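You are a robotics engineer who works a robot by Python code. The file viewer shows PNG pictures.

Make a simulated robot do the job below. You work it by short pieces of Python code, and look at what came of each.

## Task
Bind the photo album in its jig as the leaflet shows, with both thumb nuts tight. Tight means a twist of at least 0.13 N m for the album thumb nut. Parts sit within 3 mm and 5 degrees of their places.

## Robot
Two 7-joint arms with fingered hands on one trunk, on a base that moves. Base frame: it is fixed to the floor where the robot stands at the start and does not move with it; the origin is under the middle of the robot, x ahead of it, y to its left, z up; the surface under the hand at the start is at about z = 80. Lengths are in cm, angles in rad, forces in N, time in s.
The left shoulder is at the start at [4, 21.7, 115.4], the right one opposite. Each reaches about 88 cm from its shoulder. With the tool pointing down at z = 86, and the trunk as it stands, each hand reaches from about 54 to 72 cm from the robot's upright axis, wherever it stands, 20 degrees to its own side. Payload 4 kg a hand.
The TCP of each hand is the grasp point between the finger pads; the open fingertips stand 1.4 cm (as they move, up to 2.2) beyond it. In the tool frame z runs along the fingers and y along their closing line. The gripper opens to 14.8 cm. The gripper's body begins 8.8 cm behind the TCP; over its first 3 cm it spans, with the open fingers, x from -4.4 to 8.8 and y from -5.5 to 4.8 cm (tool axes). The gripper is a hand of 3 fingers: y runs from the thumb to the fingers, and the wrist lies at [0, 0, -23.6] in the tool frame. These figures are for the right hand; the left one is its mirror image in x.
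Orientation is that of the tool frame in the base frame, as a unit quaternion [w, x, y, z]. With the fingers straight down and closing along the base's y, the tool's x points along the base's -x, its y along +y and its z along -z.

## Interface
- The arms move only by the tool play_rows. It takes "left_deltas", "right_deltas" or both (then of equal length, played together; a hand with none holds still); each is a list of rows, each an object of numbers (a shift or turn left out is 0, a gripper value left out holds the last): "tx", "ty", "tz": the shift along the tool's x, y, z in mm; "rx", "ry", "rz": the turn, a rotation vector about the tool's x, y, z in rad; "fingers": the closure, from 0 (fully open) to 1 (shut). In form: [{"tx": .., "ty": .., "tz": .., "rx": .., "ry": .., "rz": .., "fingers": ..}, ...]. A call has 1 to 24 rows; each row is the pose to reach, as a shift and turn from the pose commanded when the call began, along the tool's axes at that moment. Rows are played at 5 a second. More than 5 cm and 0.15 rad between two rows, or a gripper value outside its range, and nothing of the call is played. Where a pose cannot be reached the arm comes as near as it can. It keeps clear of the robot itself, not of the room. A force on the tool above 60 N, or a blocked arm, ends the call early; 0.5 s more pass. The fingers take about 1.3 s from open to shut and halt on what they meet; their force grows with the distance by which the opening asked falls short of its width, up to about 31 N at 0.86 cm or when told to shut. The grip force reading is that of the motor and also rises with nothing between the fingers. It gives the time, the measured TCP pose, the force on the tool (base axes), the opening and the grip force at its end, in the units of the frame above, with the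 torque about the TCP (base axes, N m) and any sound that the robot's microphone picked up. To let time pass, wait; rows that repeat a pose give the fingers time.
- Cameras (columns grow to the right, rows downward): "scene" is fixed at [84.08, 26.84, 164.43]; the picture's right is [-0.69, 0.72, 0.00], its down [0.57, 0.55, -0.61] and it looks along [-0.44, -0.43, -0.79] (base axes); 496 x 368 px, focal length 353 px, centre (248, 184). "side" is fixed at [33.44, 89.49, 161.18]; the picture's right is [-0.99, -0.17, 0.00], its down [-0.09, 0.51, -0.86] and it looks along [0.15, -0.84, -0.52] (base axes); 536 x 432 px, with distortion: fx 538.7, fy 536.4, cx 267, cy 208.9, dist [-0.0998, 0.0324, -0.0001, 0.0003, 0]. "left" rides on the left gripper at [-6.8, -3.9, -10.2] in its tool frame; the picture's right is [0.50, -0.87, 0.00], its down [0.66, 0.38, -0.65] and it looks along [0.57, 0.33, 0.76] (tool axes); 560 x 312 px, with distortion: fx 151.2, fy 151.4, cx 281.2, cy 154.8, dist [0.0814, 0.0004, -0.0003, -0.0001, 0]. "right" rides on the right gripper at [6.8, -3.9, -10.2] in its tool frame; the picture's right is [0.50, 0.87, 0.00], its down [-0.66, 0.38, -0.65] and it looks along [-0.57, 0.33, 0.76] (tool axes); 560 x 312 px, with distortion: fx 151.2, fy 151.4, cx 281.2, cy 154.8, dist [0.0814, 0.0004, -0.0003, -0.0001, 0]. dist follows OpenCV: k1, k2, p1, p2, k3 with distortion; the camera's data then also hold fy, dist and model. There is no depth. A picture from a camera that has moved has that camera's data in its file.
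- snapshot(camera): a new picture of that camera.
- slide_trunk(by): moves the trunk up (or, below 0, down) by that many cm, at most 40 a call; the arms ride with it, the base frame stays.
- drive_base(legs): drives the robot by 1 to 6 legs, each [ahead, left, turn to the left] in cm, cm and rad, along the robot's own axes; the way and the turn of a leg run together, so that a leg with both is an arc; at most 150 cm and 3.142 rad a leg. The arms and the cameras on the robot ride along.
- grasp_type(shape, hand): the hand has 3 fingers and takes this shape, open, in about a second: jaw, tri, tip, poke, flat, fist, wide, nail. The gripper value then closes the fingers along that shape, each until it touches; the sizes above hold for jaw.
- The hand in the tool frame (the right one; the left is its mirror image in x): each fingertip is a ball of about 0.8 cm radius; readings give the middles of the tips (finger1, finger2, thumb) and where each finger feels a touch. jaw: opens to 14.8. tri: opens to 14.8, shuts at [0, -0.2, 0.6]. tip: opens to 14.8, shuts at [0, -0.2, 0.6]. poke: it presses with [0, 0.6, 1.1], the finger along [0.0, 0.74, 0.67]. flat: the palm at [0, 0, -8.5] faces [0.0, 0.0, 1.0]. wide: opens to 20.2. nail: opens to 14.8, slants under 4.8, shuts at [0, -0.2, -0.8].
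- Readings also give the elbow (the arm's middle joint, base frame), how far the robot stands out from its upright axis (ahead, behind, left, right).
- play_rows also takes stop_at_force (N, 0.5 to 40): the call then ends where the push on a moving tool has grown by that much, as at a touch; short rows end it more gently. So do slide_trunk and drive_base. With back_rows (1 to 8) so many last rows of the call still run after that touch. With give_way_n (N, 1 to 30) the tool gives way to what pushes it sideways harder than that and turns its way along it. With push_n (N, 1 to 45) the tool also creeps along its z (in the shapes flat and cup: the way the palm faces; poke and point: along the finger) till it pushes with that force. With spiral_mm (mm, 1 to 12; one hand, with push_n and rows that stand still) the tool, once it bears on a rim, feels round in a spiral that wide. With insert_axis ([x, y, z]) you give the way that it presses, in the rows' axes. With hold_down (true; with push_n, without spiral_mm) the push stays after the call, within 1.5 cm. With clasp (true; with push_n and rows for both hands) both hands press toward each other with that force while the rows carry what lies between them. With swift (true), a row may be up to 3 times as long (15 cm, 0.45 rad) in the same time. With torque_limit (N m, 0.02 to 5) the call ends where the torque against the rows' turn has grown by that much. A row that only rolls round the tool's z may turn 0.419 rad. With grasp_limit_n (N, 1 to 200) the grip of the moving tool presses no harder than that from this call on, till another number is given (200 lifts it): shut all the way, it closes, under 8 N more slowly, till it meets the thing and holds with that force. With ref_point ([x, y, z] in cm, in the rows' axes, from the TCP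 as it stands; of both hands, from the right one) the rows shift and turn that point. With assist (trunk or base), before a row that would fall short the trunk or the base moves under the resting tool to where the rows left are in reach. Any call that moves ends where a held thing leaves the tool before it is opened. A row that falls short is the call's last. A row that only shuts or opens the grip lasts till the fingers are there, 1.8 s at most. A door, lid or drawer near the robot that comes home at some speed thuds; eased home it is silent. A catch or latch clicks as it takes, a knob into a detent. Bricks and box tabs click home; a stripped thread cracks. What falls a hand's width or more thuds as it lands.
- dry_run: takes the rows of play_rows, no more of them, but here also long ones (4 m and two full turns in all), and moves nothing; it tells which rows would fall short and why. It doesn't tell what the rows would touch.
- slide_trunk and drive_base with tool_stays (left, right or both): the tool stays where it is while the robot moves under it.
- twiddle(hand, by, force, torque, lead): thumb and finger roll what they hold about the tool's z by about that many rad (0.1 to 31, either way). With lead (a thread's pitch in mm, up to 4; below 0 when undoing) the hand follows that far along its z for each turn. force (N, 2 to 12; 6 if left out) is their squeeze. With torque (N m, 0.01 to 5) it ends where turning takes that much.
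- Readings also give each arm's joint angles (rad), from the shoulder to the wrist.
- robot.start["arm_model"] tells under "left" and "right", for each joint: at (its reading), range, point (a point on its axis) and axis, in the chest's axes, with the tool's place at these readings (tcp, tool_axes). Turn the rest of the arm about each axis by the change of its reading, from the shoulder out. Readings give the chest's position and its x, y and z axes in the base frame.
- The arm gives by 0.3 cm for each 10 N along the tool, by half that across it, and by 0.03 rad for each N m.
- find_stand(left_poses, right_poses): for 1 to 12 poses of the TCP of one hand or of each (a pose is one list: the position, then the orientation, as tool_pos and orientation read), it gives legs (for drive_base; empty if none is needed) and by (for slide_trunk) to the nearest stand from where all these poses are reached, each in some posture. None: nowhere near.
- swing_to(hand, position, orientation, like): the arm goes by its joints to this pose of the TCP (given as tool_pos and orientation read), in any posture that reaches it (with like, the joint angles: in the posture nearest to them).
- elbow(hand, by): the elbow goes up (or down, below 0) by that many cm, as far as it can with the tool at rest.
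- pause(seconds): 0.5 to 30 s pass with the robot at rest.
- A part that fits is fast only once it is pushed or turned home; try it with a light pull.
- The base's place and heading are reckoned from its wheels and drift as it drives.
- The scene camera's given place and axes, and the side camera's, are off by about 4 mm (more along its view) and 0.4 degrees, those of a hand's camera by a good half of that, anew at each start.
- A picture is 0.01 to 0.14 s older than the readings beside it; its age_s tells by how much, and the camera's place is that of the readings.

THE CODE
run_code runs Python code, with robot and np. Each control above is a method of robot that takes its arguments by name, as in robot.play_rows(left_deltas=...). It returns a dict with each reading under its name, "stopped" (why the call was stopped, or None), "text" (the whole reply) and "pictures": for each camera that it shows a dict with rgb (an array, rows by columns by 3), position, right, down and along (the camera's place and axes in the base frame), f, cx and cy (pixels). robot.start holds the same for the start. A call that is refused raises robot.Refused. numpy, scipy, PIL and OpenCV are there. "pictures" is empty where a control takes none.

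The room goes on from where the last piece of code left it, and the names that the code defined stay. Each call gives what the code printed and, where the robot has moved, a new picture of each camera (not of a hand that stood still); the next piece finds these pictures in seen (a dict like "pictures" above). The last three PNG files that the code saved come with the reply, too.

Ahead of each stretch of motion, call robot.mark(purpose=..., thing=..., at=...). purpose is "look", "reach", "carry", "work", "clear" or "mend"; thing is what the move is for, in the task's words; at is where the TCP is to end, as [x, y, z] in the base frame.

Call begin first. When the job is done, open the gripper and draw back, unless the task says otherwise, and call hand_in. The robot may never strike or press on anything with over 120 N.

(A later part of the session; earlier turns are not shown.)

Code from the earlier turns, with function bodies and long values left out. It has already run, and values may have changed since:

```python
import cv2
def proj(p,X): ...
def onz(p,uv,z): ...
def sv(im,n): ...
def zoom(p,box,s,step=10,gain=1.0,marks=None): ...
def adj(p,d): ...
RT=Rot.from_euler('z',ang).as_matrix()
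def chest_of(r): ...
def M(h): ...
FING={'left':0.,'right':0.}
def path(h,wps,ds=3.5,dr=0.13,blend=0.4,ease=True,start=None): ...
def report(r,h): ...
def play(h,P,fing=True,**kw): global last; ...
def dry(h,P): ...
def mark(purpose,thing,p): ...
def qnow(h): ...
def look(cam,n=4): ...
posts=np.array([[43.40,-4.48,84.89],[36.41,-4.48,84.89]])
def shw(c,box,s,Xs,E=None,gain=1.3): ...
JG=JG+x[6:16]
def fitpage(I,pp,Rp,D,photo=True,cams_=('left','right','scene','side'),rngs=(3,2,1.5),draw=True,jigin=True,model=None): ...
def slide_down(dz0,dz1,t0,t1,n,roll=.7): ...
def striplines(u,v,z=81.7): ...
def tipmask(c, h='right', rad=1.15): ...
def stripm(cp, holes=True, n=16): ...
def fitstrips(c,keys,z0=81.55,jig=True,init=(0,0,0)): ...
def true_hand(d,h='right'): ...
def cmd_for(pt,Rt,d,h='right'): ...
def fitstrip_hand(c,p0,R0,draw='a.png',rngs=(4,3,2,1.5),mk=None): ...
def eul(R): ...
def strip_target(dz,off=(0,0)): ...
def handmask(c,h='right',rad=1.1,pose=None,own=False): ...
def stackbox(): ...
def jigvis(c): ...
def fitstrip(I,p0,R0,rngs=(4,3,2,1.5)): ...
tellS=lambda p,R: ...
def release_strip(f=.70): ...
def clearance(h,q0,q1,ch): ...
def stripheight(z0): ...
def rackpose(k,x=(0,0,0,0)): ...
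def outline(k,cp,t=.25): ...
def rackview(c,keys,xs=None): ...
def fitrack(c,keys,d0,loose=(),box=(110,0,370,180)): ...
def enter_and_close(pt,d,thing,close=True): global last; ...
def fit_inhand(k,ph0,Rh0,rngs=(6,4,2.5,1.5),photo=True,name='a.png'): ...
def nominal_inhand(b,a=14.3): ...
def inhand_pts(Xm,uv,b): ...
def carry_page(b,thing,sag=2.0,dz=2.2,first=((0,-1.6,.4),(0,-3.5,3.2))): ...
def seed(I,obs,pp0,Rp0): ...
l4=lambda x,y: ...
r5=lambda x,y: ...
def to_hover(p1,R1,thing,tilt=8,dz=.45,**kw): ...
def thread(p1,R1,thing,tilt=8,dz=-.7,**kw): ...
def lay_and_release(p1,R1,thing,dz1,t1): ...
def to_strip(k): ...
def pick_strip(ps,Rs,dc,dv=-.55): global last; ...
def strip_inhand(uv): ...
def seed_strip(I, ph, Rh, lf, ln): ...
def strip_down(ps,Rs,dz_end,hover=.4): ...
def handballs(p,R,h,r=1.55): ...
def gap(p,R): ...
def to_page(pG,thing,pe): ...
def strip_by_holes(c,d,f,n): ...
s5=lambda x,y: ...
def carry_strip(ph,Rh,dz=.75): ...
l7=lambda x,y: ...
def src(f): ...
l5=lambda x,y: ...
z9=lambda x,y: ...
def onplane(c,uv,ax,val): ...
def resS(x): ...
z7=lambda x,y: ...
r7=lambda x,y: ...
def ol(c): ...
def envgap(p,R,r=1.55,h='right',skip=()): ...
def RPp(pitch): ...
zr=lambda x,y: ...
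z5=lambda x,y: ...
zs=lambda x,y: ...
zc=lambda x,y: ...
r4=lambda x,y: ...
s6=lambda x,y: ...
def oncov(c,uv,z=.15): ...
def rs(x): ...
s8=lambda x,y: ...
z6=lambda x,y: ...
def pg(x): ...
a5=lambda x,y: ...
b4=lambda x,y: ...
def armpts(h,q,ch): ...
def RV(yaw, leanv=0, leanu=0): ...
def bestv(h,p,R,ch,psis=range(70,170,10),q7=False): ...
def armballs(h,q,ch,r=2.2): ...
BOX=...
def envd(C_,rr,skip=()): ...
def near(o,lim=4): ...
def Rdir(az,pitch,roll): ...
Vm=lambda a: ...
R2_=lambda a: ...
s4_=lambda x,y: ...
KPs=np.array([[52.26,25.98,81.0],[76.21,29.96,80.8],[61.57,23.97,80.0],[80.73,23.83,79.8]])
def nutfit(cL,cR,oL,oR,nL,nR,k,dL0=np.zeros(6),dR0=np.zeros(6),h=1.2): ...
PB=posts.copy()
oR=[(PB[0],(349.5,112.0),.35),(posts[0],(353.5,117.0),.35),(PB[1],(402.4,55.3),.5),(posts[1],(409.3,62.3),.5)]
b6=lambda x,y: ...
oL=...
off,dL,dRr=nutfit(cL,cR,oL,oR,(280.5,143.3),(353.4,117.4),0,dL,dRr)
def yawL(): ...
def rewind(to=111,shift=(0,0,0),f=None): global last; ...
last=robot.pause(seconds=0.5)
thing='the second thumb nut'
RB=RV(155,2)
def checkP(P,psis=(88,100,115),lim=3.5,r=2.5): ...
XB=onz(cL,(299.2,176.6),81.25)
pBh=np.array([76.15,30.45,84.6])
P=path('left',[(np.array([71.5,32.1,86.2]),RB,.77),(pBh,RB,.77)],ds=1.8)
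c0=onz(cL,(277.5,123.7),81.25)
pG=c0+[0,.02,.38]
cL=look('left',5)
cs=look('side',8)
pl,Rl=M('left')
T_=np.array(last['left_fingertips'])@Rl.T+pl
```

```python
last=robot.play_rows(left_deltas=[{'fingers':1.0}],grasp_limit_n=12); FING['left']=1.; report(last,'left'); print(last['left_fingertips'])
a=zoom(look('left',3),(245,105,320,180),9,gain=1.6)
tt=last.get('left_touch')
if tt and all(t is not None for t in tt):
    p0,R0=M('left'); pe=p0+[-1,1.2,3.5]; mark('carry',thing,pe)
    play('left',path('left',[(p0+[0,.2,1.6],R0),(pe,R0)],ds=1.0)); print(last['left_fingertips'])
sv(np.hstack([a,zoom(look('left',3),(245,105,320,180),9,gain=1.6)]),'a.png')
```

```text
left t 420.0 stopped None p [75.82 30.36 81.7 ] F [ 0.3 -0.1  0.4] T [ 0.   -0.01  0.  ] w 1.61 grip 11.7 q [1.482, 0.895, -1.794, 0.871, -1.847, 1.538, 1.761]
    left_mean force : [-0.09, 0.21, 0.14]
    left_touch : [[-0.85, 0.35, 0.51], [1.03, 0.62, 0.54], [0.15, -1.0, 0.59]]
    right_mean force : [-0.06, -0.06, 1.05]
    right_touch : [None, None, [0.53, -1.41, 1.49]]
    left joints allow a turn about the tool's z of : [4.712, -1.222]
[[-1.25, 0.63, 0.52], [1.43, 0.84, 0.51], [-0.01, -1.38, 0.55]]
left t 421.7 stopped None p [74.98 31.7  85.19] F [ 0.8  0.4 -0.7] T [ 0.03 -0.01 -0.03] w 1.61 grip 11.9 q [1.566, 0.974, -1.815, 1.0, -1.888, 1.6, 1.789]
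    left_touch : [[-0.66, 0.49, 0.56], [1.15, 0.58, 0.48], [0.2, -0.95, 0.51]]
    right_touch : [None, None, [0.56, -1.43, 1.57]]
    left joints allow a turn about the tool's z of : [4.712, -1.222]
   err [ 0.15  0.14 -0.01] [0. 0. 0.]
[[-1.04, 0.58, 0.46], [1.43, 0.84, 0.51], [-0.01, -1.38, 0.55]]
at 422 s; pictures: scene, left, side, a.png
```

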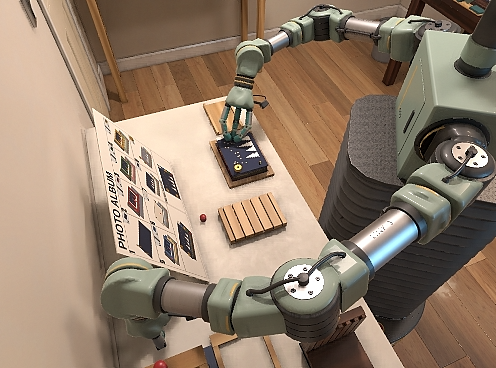

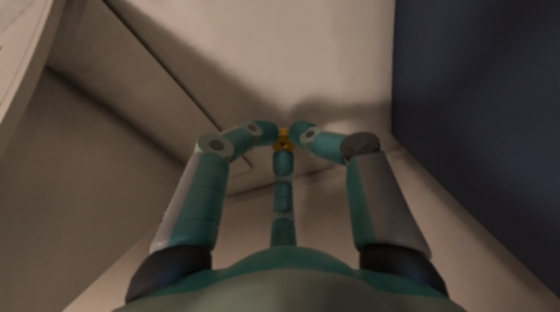

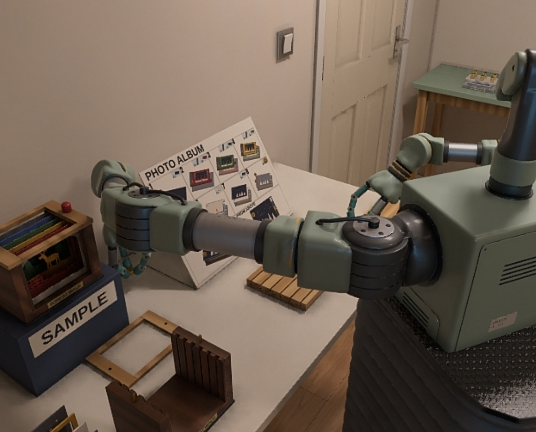

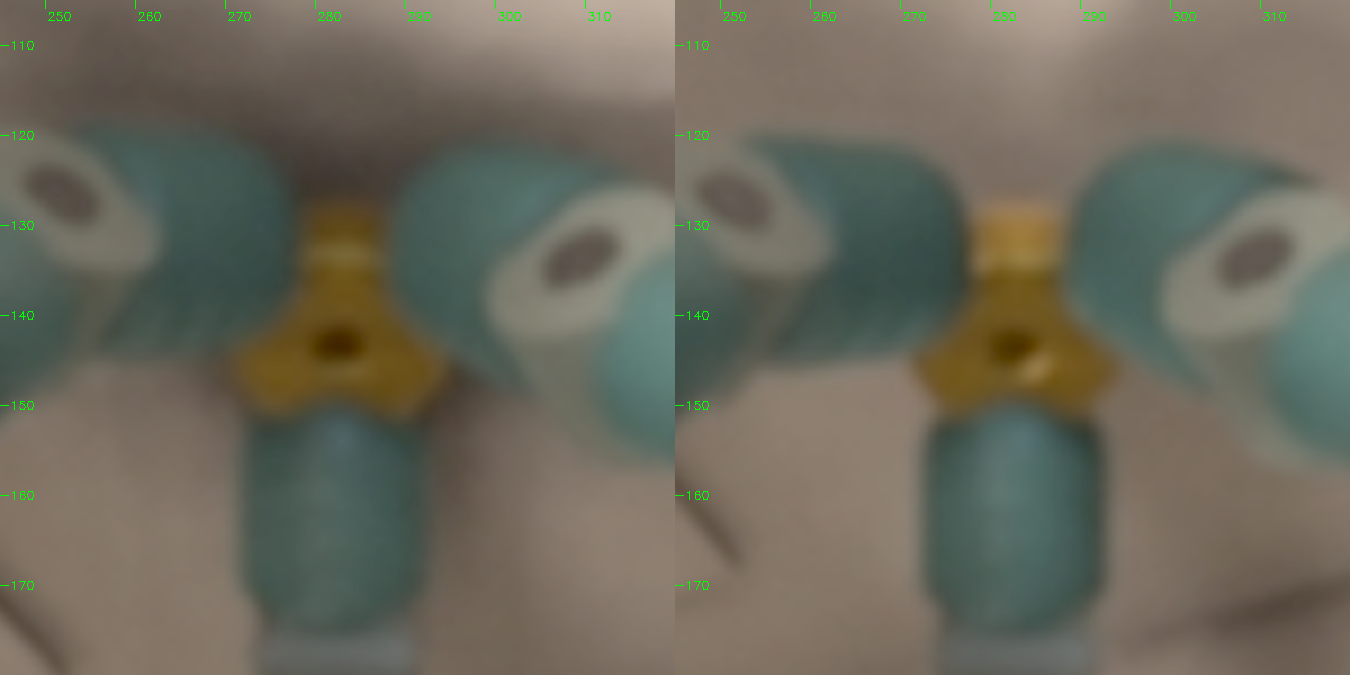

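```python
RN=RV(120); pN=np.array([posts[1,0]+.05,posts[1,1]+.15,87.9]); p0,R0=M('left')
P=path('left',[(np.array([63,32.8,88.5]),RV(155,1)),(np.array([52,23,91.]),RV(135)),(pN+[2.5,6,2.0],RN),(pN,RN)],ds=3.2,dr=.13,blend=.35); print(len(P))
ch=chest_of(last); checkP(P[:8],r=1.6)
if dry('left',P):
    mark('carry',thing,pN); r=play('left',P); print(last['left_fingertips'])
cL=look('left',12); cR=look('right',12)
sv(np.hstack([zoom(cL,(262,110,302,156),18,gain=1.6),zoom(cR,(392,45,452,100),15,gain=1.6)[:828] if False else cv2.copyMakeBorder(zoom(cR,(392,45,452,100),15,gain=1.6),0,3,0,0,0)]),'a.png')
sv(zoom(cL,(220,40,420,200),6,gain=1.4),'b.png')
```

```text
20
[73.2 31.9 85.7] [1.8] {'sample': 2.6, 'leaf': 3.2}
[70.2 32.1 86.5] [1.9] {'sample': 3.2, 'leaf': 3.4}
[67.2 32.4 87.3] [2.0] {'plinth': 3.4}
[64.2 32.2 88.1] [2.1] {}
[61.4 31.1 88.9] [2.1] {}
[59.  29.2 89.4] [2.1] {}
[56.7 27.2 89.9] [2.2] {}
[54.4 25.1 90.4] [2.2] {}
dry: 20 every row is in reach
left t 426.9 stopped None p [36.72 -4.82 88.2 ] F [-0.3  0.3 -1. ] T [ 0.   -0.03  0.  ] w 1.59 grip 12.1 q [1.614, 0.264, -1.721, 1.808, -2.091, 1.703, 2.679]
    left_touch : [[-0.62, 0.66, 0.49], [1.12, 0.65, 0.71], [0.18, -0.88, 0.48]]
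    right_touch : [None, None, [0.56, -1.54, 1.6]]
    left joints allow a turn about the tool's z of : [5.76, -0.873]
   err [ 0.25 -0.49  0.3 ] [-0.58 -0.09  0.41]
[[-1.1, 0.7, 0.45], [1.49, 0.91, 0.58], [-0.02, -1.3, 0.44]]
at 427 s; pictures: scene, left, side, a.png, b.png
```

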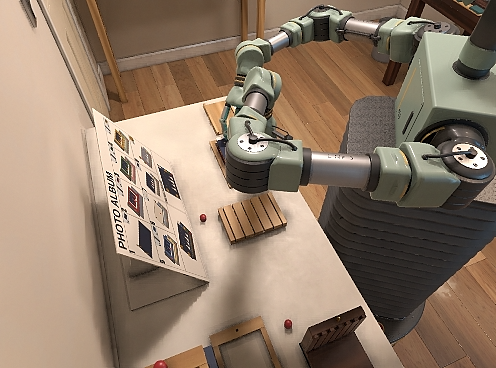

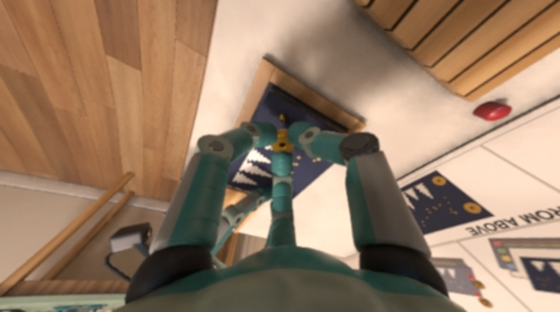

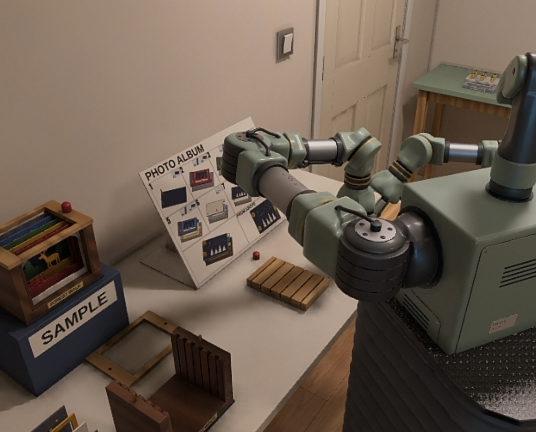

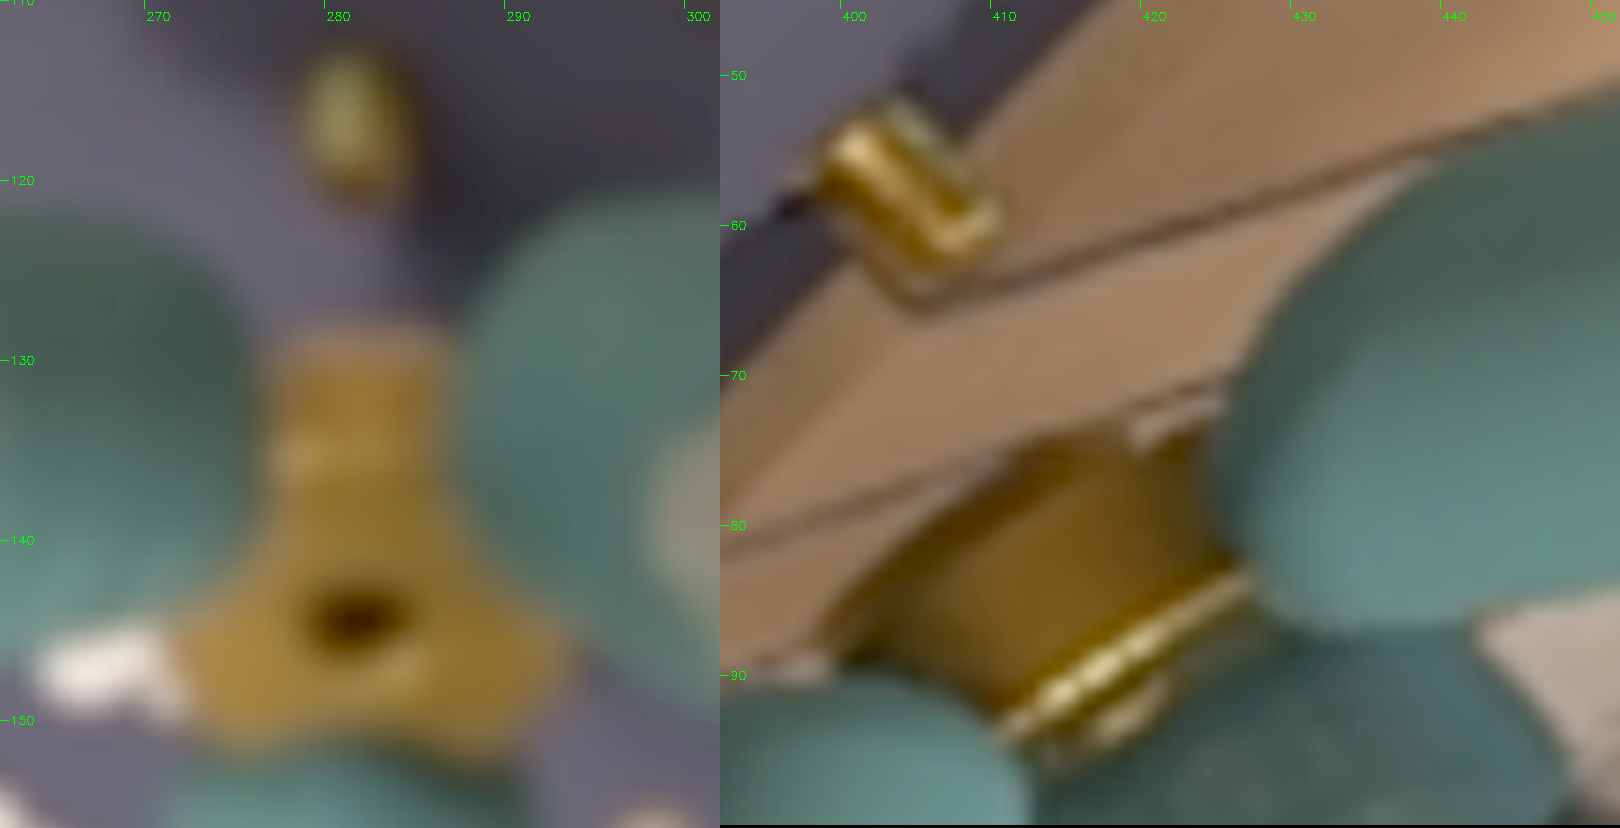

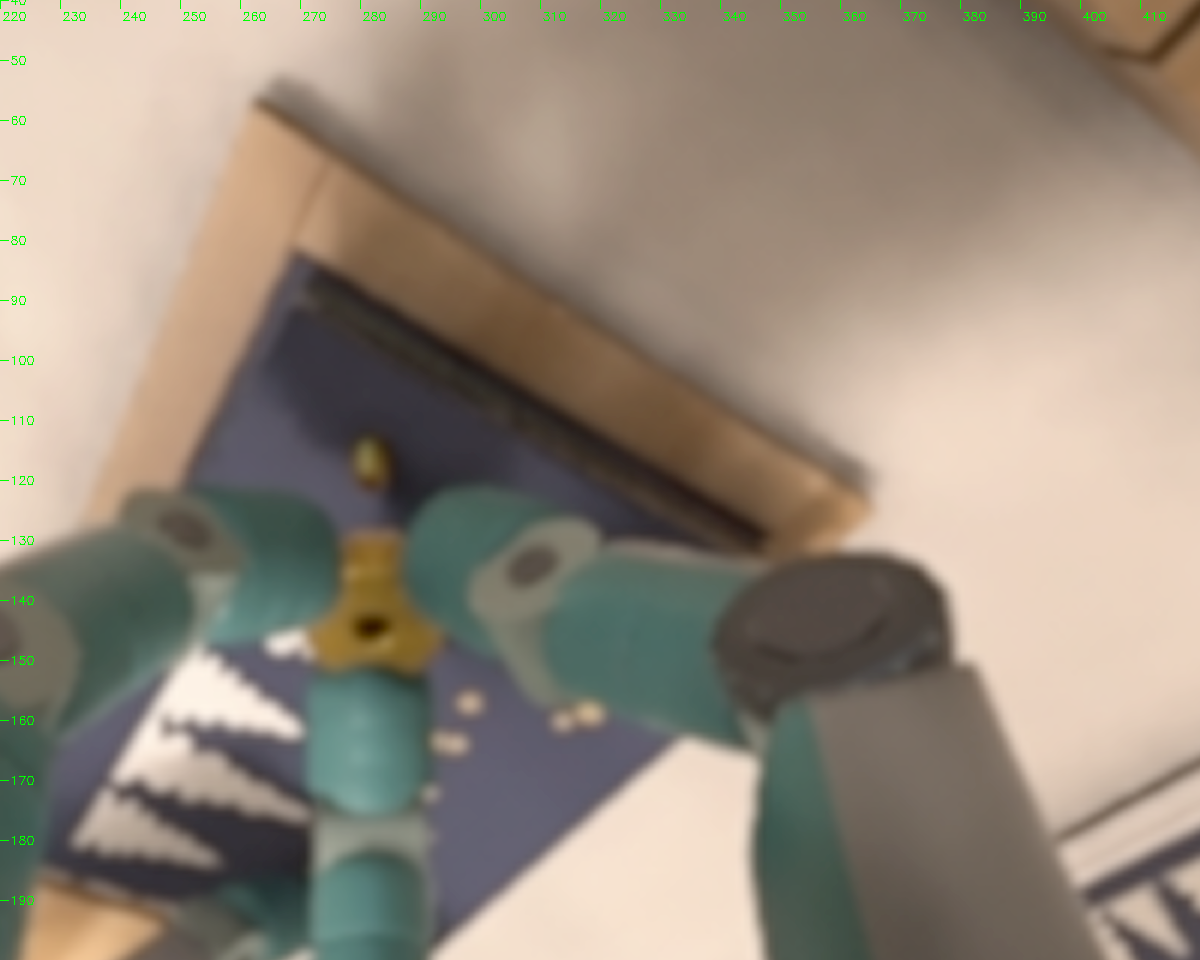

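```python
import inspect
print(oL); print(oR); print(dL,dRr); print(posts,PB,JG)
print(M('left')); print(M('right'))
```

```text
[(array([36.417, -4.48 , 84.89 ]), (195.33333333333334, 112.83333333333333), 0.3), (array([36.417, -4.48 , 83.93 ]), (200.33333333333334, 108.0), 0.6), ((np.float64(32.64794241679542), np.float64(-1.5961041225679922), np.float64(80.86973791088042)), (160.0, 42.666666666666664), 0.8), ((np.float64(47.17709728382372), np.float64(-1.5961041225679922), np.float64(80.86973791088042)), (321.33333333333337, 100.16666666666667), 0.8)]
[(array([43.394, -4.496, 83.93 ]), (349.5, 112.0), 0.35), (array([43.394, -4.496, 84.89 ]), (353.5, 117.0), 0.35), (array([36.417, -4.48 , 83.93 ]), (402.4, 55.3), 0.5), (array([36.417, -4.48 , 84.89 ]), (409.3, 62.3), 0.5)]
[ 0.017 -0.243 -0.268  0.003 -0.005 -0.007] [ 0.17  -0.117 -0.088 -0.001 -0.001  0.004]
[[43.394 -4.496 84.89 ]
 [36.417 -4.48  84.89 ]] [[43.394 -4.496 83.93 ]
 [36.417 -4.48  83.93 ]] [ 34.053  45.605  -3.043 -20.026  80.984  32.648  47.177  -1.596 -21.592  80.87 ]
(array([36.717, -4.824, 88.2  ]), array([[ 0.868, -0.496,  0.002],
       [-0.496, -0.868, -0.01 ],
       [ 0.006,  0.008, -1.   ]]))
(array([ 40.488, -16.366,  86.36 ]), array([[-0.869,  0.275,  0.412],
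       [ 0.466,  0.734,  0.494],
       [-0.166,  0.621, -0.766]]))
at 427 s; pictures: none, as the robot has not moved
```

```python
oL=[(posts[1],np.array((282.0,119.5)),.5),(PB[1],np.array((281.5,115.3)),.5),((JG[5],JG[7],JG[9]),np.array((262.3,57.2)),.8),((JG[6],JG[7],JG[9]),np.array((365.5,125.3)),.8)]
oR=[(PB[1],np.array((401.8,54.8)),.5),(posts[1],np.array((408.3,61.8)),.5)]
off,dL2,dR2=nutfit(cL,cR,oL,oR,np.array((281.7,144.5)),np.array((408.4,80.8)),1,dL,dRr)
a=zoom(cL,(250,100,315,165),10); b=zoom(cR,(380,40,445,105),10)
from PIL import Image
Image.fromarray(np.hstack([a,b])).save('n2.png')
```

```text
res [-0.6  1.   0.3  0.2  0.5 -0.2  0.4 -1.1 -1.1 -0.7  1.1  0.3 -0.2 -0.2 -0.   0.2]
dL [-0.04 -0.32 -0.07] [ 0.29 -0.3  -0.19] dR [ 0.08 -0.47 -0.08] [-0.09 -0.05  0.25] h 1.22
nut bottom - tip [ 0.46 -0.84  1.43] sd [0.03 0.05 0.06]
nut top in tool [0.25 0.1  0.58] hand tilt [ 0.4 -0.3]
at 427 s; pictures: n2.png
```

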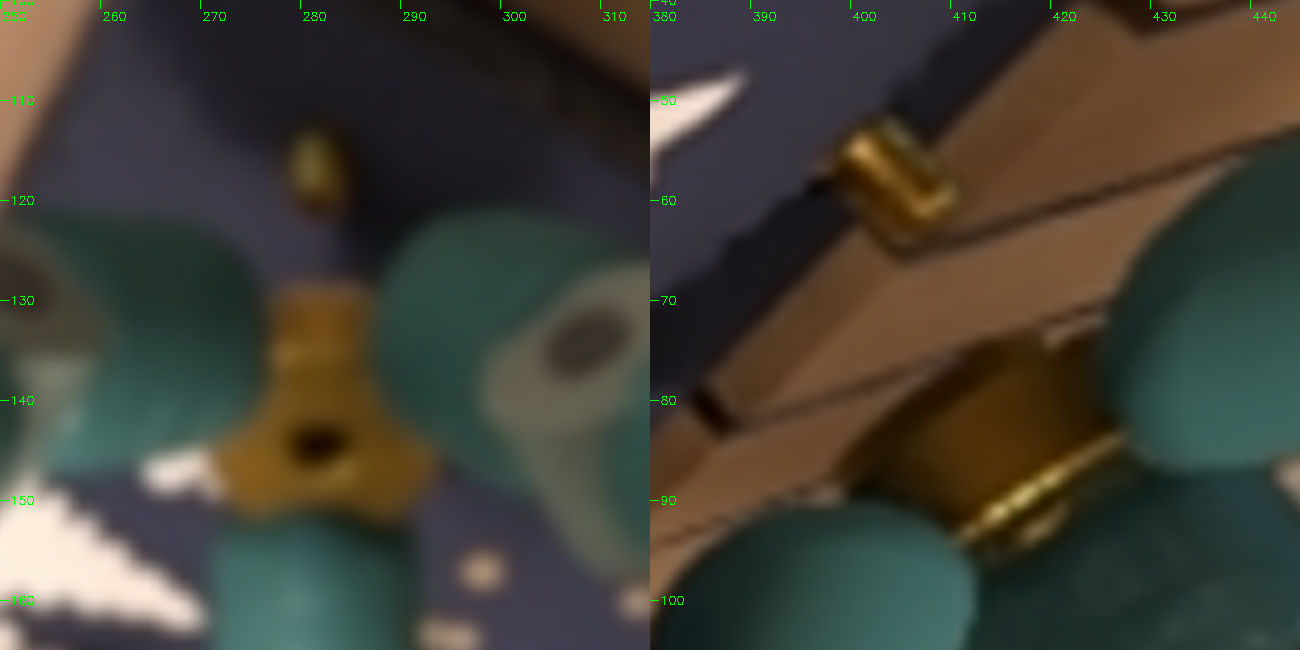

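```python
oR2=oR+[(PB[0],np.array((349.5-.7,112-.5)),.8),(posts[0],np.array((353.5-.7,117-.5)),.8)]
off,dL2,dR2=nutfit(cL,cR,oL,oR2,np.array((281.7,144.5)),np.array((408.4,80.8)),1,dL,dRr)
p0,R0=M('left'); tgt=p0-off+[0,0,.45]
mark('carry',thing,[tgt[0],tgt[1],86.0])
play('left',[(p0+(tgt-p0)*np.array([.6,.6,.4]),R0,None),(tgt,R0,None),(tgt,R0,None)],fing=False,stop_at_force=4)
cL=look('left'); cR=look('right')
sv(np.hstack([zoom(cL,(250,100,315,165),10,gain=1.2),zoom(cR,(375,35,440,100),10,gain=1.3)]),'n2.png')
sv(np.vstack([shw(cL,(200,20,420,170),5,[np.array([(JG[5],JG[7],JG[9]),(JG[6],JG[7],JG[9])])])]),'n3.png')
```

```text
res [-0.4  1.2  0.4  0.3  0.5 -0.3  0.5 -1.1 -1.4 -0.8  1.1  0.4  0.2 -0.8  0.7  0.1 -0.3 -0.4 -0.1  0.4]
dL [-0.05 -0.33 -0.1 ] [ 0.3  -0.35 -0.19] dR [ 0.27 -0.11 -0.21] [-0.09 -0.03  0.37] h 1.24
nut bottom - tip [ 0.45 -0.83  1.4 ] sd [0.03 0.05 0.06]
nut top in tool [0.24 0.09 0.57] hand tilt [ 0.4 -0.3]
left t 428.3 stopped None p [36.21 -3.8  87.33] F [ 0.3 -0.4  0. ] T [-0.01 -0.    0.01] w 1.44 grip 12.2 q [1.597, 0.279, -1.726, 1.854, -2.114, 1.695, 2.716]
    left_touch : [[-0.66, 0.58, 0.64], [1.13, 0.7, 0.51], [0.19, -0.84, 0.52]]
    right_touch : [None, None, [0.52, -1.4, 1.53]]
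    left joints allow a turn about the tool's z of : [5.76, -0.698]
   err [-0.06  0.19  0.08] [0. 0. 0.]
at 428 s; pictures: scene, left, side, n2.png, n3.png
```

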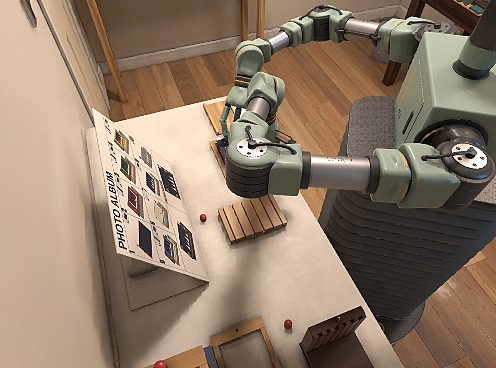

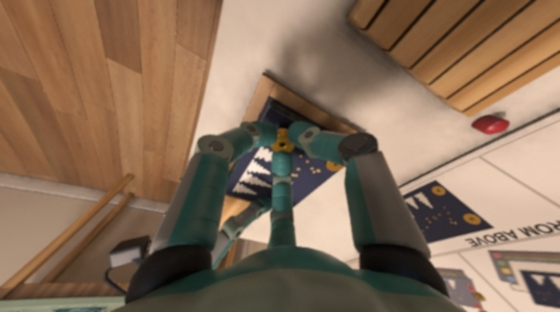

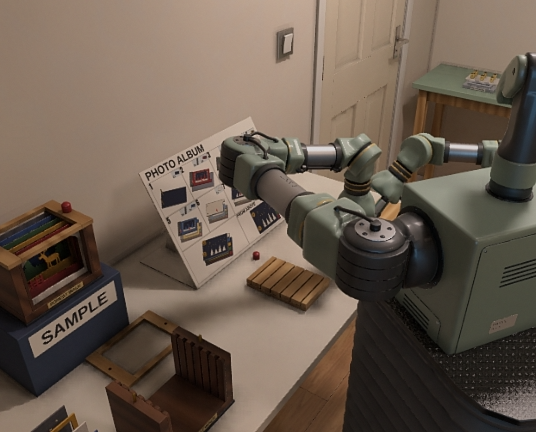

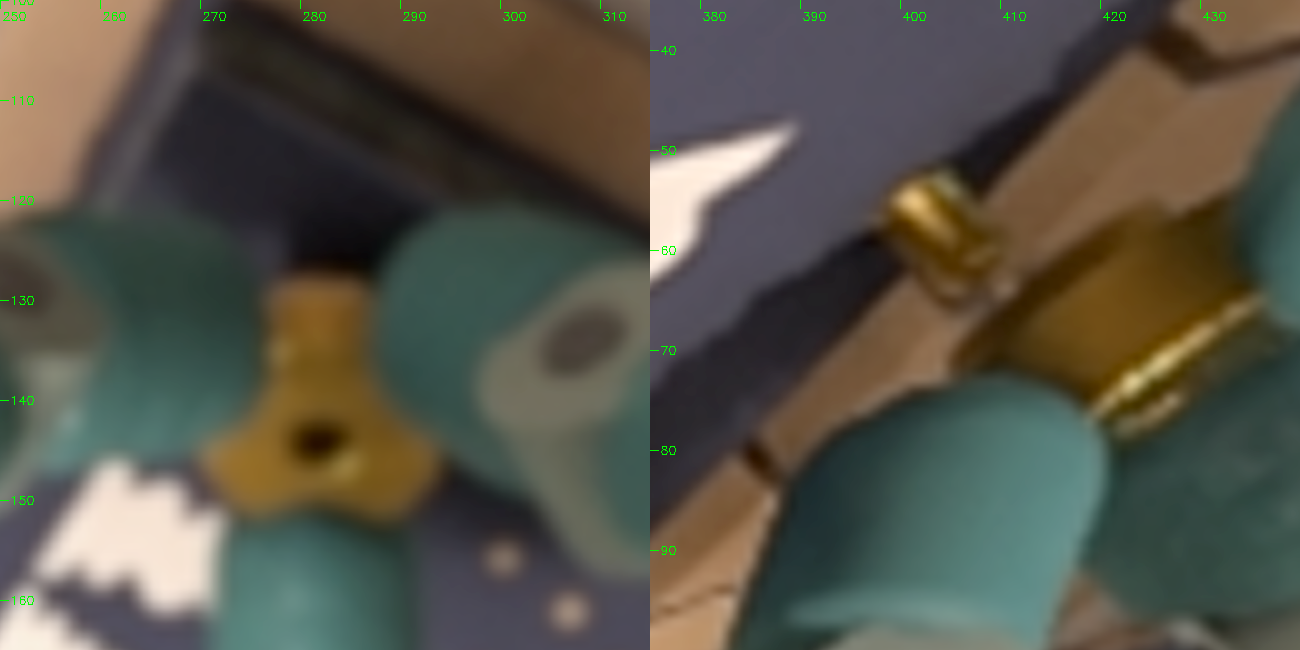

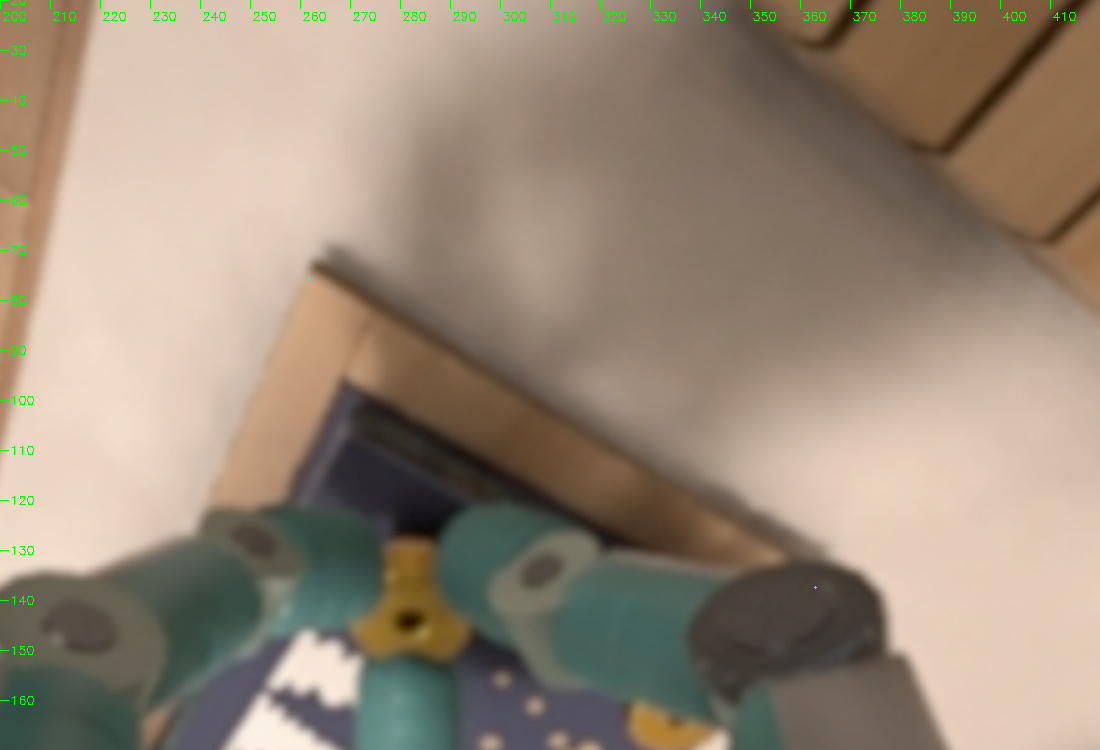

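```python
oL=[((JG[5],JG[7],JG[9]),np.array((262.2,73.0)),.7)]
off,dL3,dR3=nutfit(cL,cR,oL,oR2,np.array((281.7,144.2)),np.array((415.5,63.3)),1,dL2,dR2)
# pure image view of lateral offset
b=adj(cR,dR3); print(proj(b,np.array([posts[1],posts[1]+[0,0,.5],posts[1]+[.3,0,.5],posts[1]+[0,.3,.5]])).round(1))
print(M('left')[0])
```

```text
res [ 0.2  0.2 -1.4 -0.7  1.2  0.6  0.1 -0.6  0.5  0.3 -0.1 -0.1 -0.   0.1]
dL [-0.06 -0.42 -0.4 ] [ 0.3  -0.38 -0.21] dR [ 0.3  -0.06 -0.21] [-0.12 -0.06  0.44] h 1.21
nut bottom - tip [-0.12  0.21  0.4 ] sd [0.04 0.08 0.07]
nut top in tool [0.12 0.02 0.42] hand tilt [ 0.5 -0.3]
[[408.9  62.1]
 [413.1  66.2]
 [409.3  69.7]
 [415.5  65.5]]
[36.212 -3.801 87.33 ]
at 428 s; pictures: none, as the robot has not moved
```

```python
p0,R0=M('left'); tgt=p0+[.10,-.20,-.2]
play('left',[(p0+(tgt-p0)*np.array([.7,.7,.5]),R0,None),(tgt,R0,None),(tgt,R0,None)],fing=False,stop_at_force=2.5)
cL=look('left'); cR=look('right')
sv(np.hstack([zoom(cL,(235,50,300,115),10,gain=1.2),zoom(cR,(375,35,440,100),10,gain=1.3)]),'n2.png')
```

```text
left t 429.6 stopped None p [36.09 -3.98 86.92] F [-0.5  0.1 -0.9] T [ 0.02 -0.02  0.03] w 1.45 grip 12.1 q [1.59, 0.276, -1.73, 1.847, -2.119, 1.691, 2.716]
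    left_touch : [[-0.68, 0.64, 0.57], [1.14, 0.79, 0.55], [0.16, -0.91, 0.45]]
    right_touch : [None, None, [0.55, -1.4, 1.49]]
    left joints allow a turn about the tool's z of : [5.76, -0.698]
   err [-0.23  0.02 -0.21] [0. 0. 0.]
at 430 s; pictures: scene, left, side, n2.png
```

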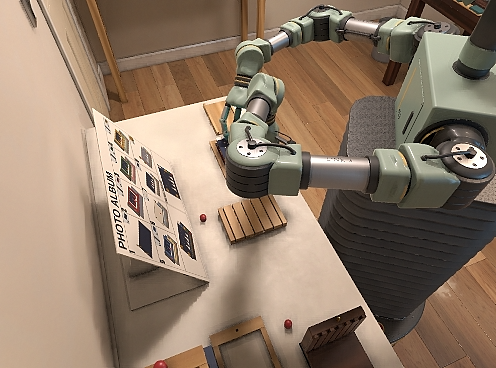

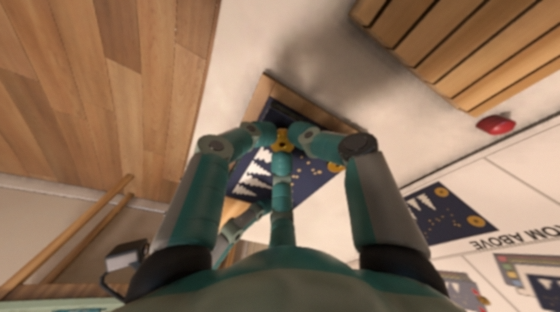

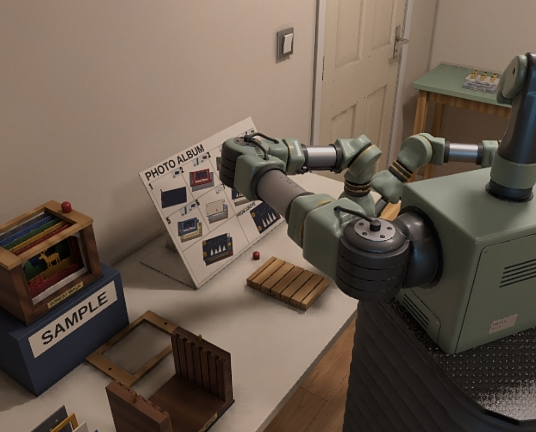

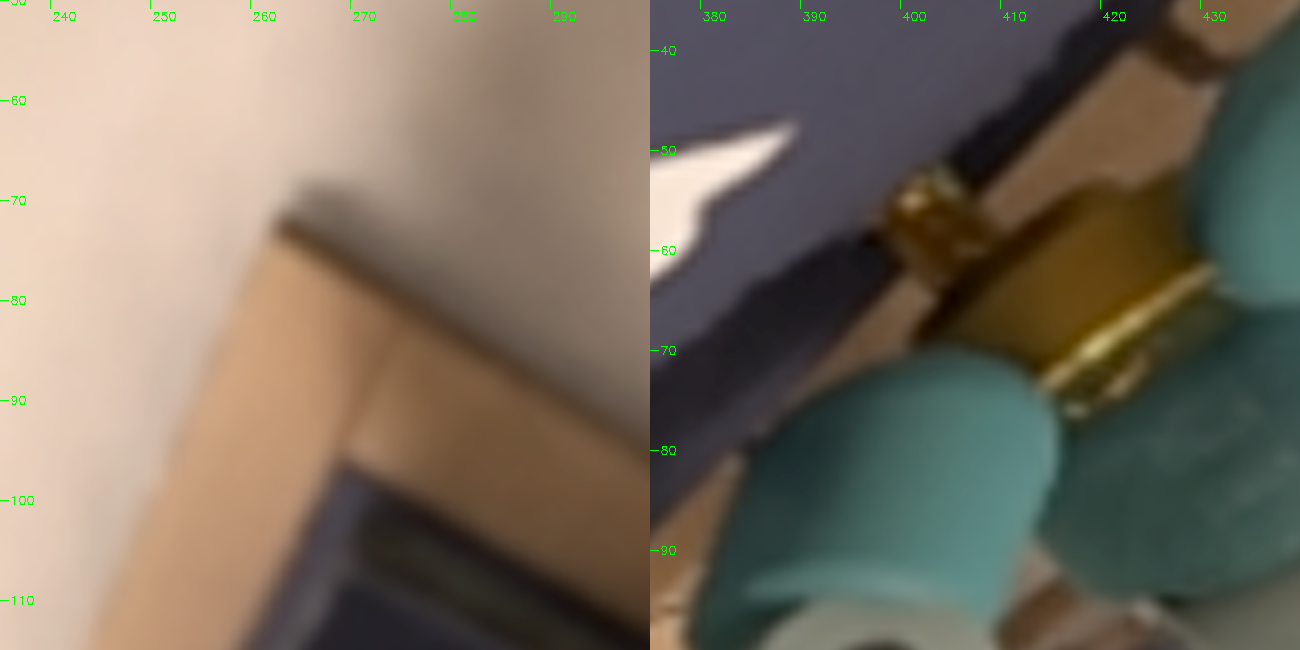

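```python
p0,R0=M('left'); tgt=p0+[.19,0,0.03]
play('left',[(tgt,R0,None),(tgt,R0,None)],fing=False,stop_at_force=2.5)
cL=look('left'); cR=look('right')
sv(np.hstack([zoom(cL,(235,50,300,115),10,gain=1.2),zoom(cR,(375,35,440,100),10,gain=1.3)]),'n2.png')
```

```text
left t 430.6 stopped None p [36.4  -3.96 87.02] F [-0.   0.3 -0.3] T [ 0.01  0.   -0.01] w 1.56 grip 11.5 q [1.592, 0.278, -1.73, 1.847, -2.117, 1.691, 2.712]
    left_touch : [[-0.7, 0.62, 0.58], [1.0, 0.76, 0.7], [0.16, -0.9, 0.41]]
    right_touch : [None, None, [0.46, -1.38, 1.6]]
    left joints allow a turn about the tool's z of : [5.76, -0.698]
   err [0.12 0.02 0.07] [0. 0. 0.]
at 431 s; pictures: scene, side, n2.png
```

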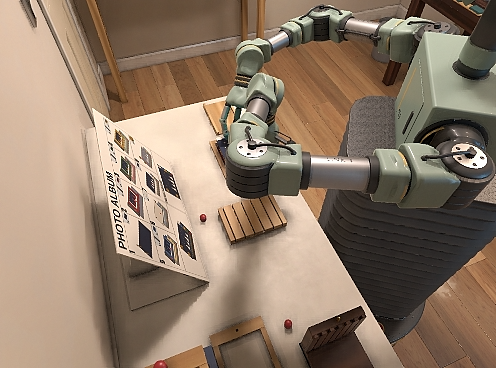

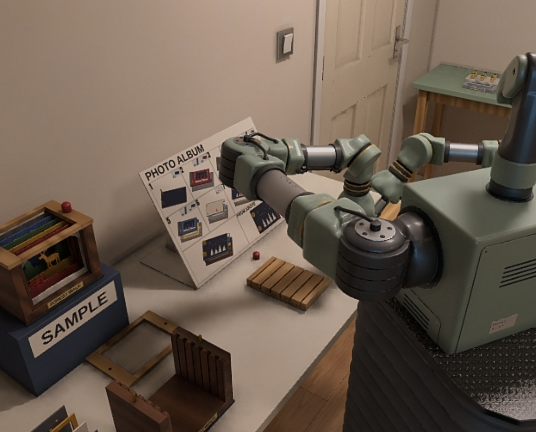

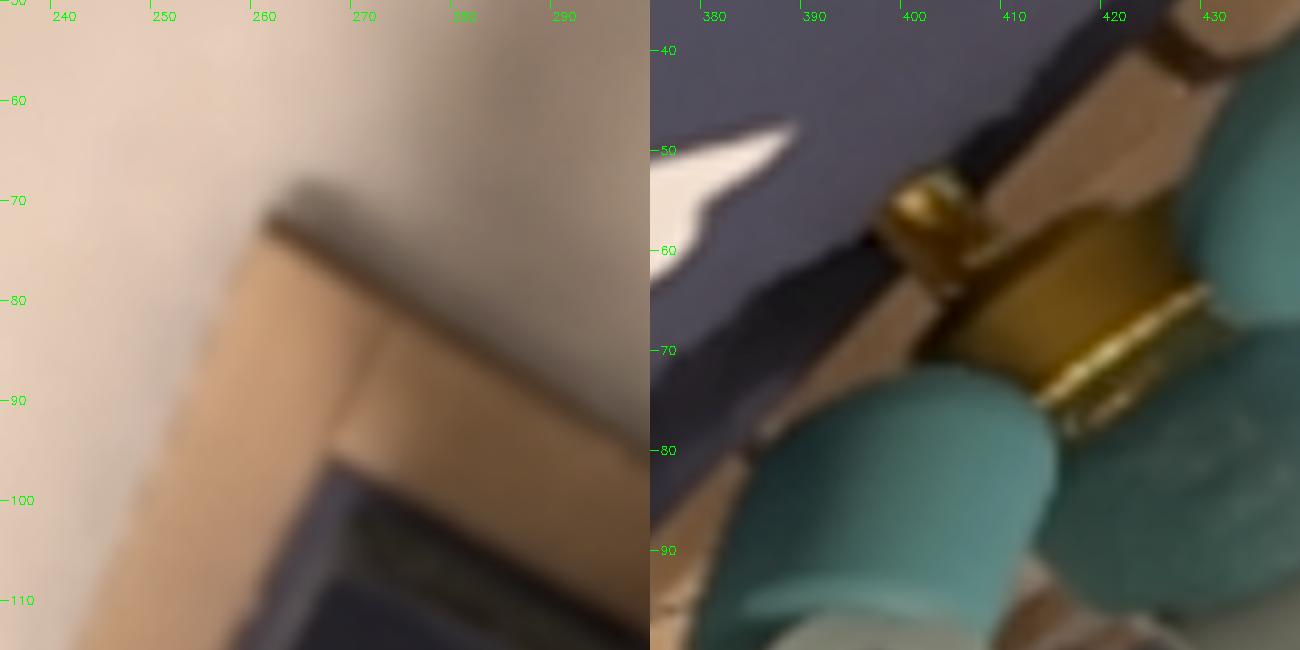

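```python
p0,R0=M('left')
P=[(p0+[.05,0,-z],R0,None) for z in np.arange(.12,1.0,.12)]
play('left',P,fing=False,stop_at_force=2.5)
cL=look('left'); cR=look('right')
sv(np.hstack([zoom(cL,(250,100,315,165),10,gain=1.2),zoom(cR,(375,35,440,100),10,gain=1.3)]),'n2.png')
```

```text
left t 432.1 stopped stopped in row 5 (left hand): the force on the tool changed by as much as was asked; the commanded pose now lies on the row's line, as far along as the tool got p [36.38 -4.   86.88] F [-0.1  0.9 -0.3] T [-0.01 -0.    0.  ] w 1.29 grip 9.7 q [1.59, 0.278, -1.731, 1.843, -2.119, 1.689, 2.709]
    left_touch : [None, None, [-0.07, -0.89, 1.05]]
    right_touch : [None, None, [0.52, -1.33, 1.5]]
    left joints allow a turn about the tool's z of : [5.76, -0.873]
    stopped in row 5 (left hand) : the force on the tool changed by as much as was asked; the commanded pose now lies on the row's line, as far along as the tool got
   err [-0.06 -0.04  0.82] [ 0.    0.11 -0.  ]
at 432 s; pictures: scene, side, n2.png
```

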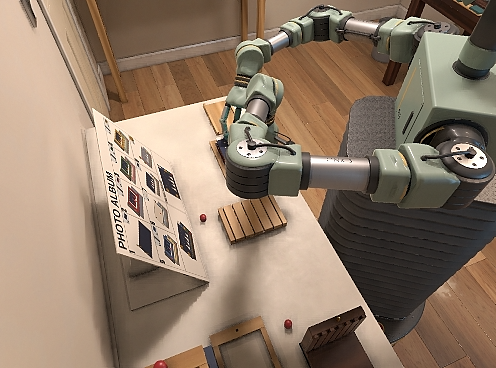

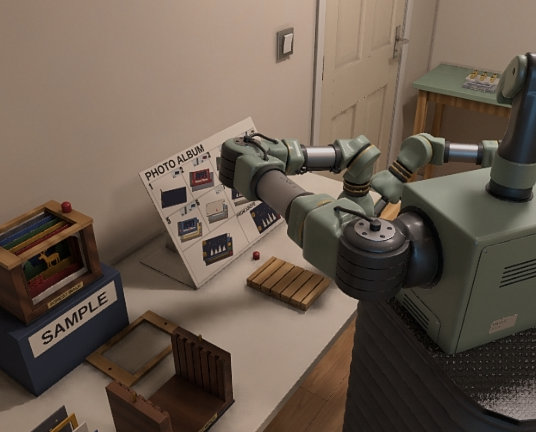

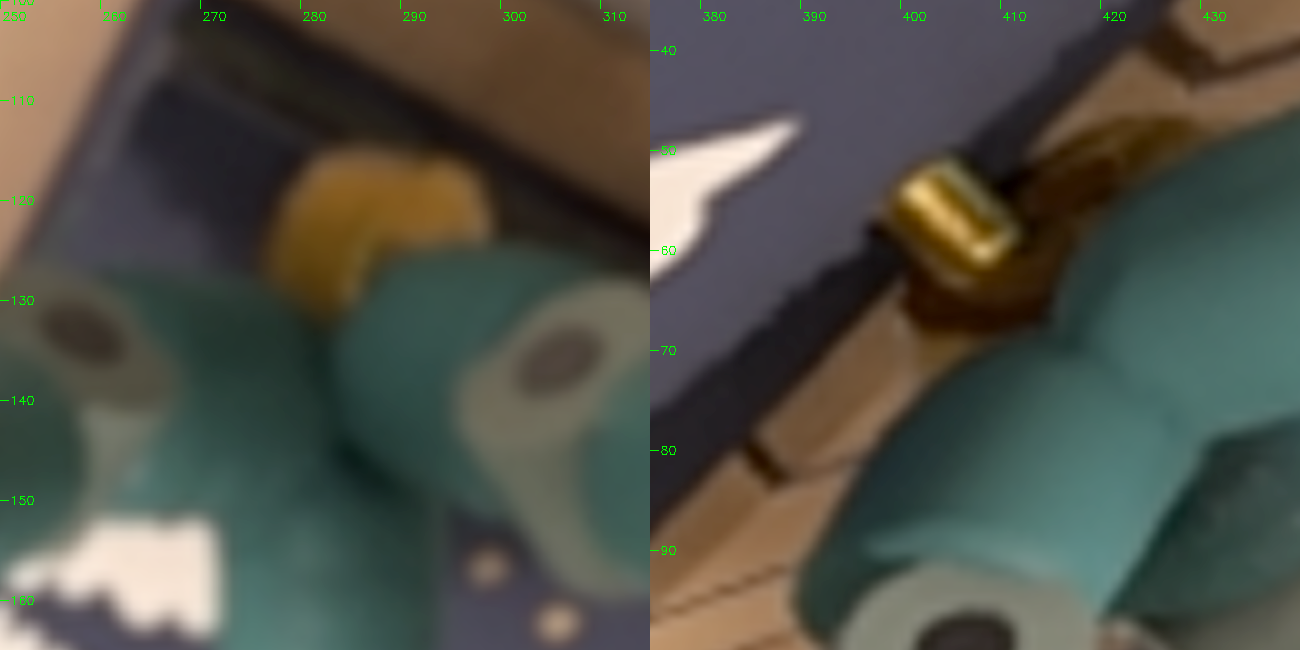

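```python
print(last['text'])
cL=look('left',6); cR=look('right',6); cS=look('scene',6); cD=look('side',6)
sv(np.hstack([zoom(cL,(240,80,340,180),7,gain=1.5),zoom(cR,(370,20,470,120),7,gain=1.8)]),'n2.png')
sv(np.vstack([zoom(cL,(0,0,560,312),2,step=50,gain=1.2),zoom(cR,(0,0,560,312),2,step=50,gain=1.3)]),'n3.png')
print(proj(cS,posts),proj(cD,posts))
```

```text
time_s: 432.1
left_tool_pos: [31.36, -18.87, 86.88]
left_orientation: [0.005, 0.889, -0.458, 0.0]
left_ft_force: [0.3, 0.8, -0.3]
left_torque: [-0.01, 0.0, 0.0]
left_width: 1.29
left_finger_force: 9.7
left_shape: tip
left_fingertips: [[-0.38, 0.44, 0.32], [0.69, 0.28, 0.09], [0.02, -0.95, 0.31]]
left_touch: [-, -, [-0.07, -0.89, 1.05]]
left_joint angles: [1.59, 0.278, -1.731, 1.843, -2.119, 1.689, 2.709]
left_elbow: [53.31, -1.68, 115.13]
right_tool_pos: [29.99, -31.92, 86.3]
right_orientation: [0.22, 0.395, 0.853, 0.263]
right_ft_force: [0.0, -1.4, 2.0]
right_torque: [0.0, 0.01, 0.06]
right_width: 1.04
right_finger_force: 0.1
right_shape: jaw
right_fingertips: [[1.17, 0.67, 0.55], [-1.21, 0.69, 0.6], [-0.01, -1.27, 0.63]]
right_touch: [-, -, [0.52, -1.33, 1.5]]
right_joint angles: [1.302, 0.672, -1.475, 1.604, -1.646, 1.087, 1.876]
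right_elbow: [-11.41, -31.98, 107.18]
left joints allow a turn about the tool's z of: [5.76, -0.873]
trunk travel left (down, up): [-32.0, 18.6]
robot x, y, heading: [8.18, 17.84, -1.037]
stands out: [58.9, 27.6, 34.6, 49.2]
chest position: [8.32, 17.76, 114.87]
chest axes: [[0.5079, -0.8614, -0.0048], [0.8614, 0.5079, 0.0009], [0.0017, -0.0046, 1.0]]
stopped in row 5 (left hand): the force on the tool changed by as much as was asked; the commanded pose now lies on the row's line, as far along as the tool got
[[237.234 167.134]
 [259.195 160.751]] [[325.571 240.03 ]
 [350.559 249.186]]
at 432 s; pictures: n2.png, n3.png
```

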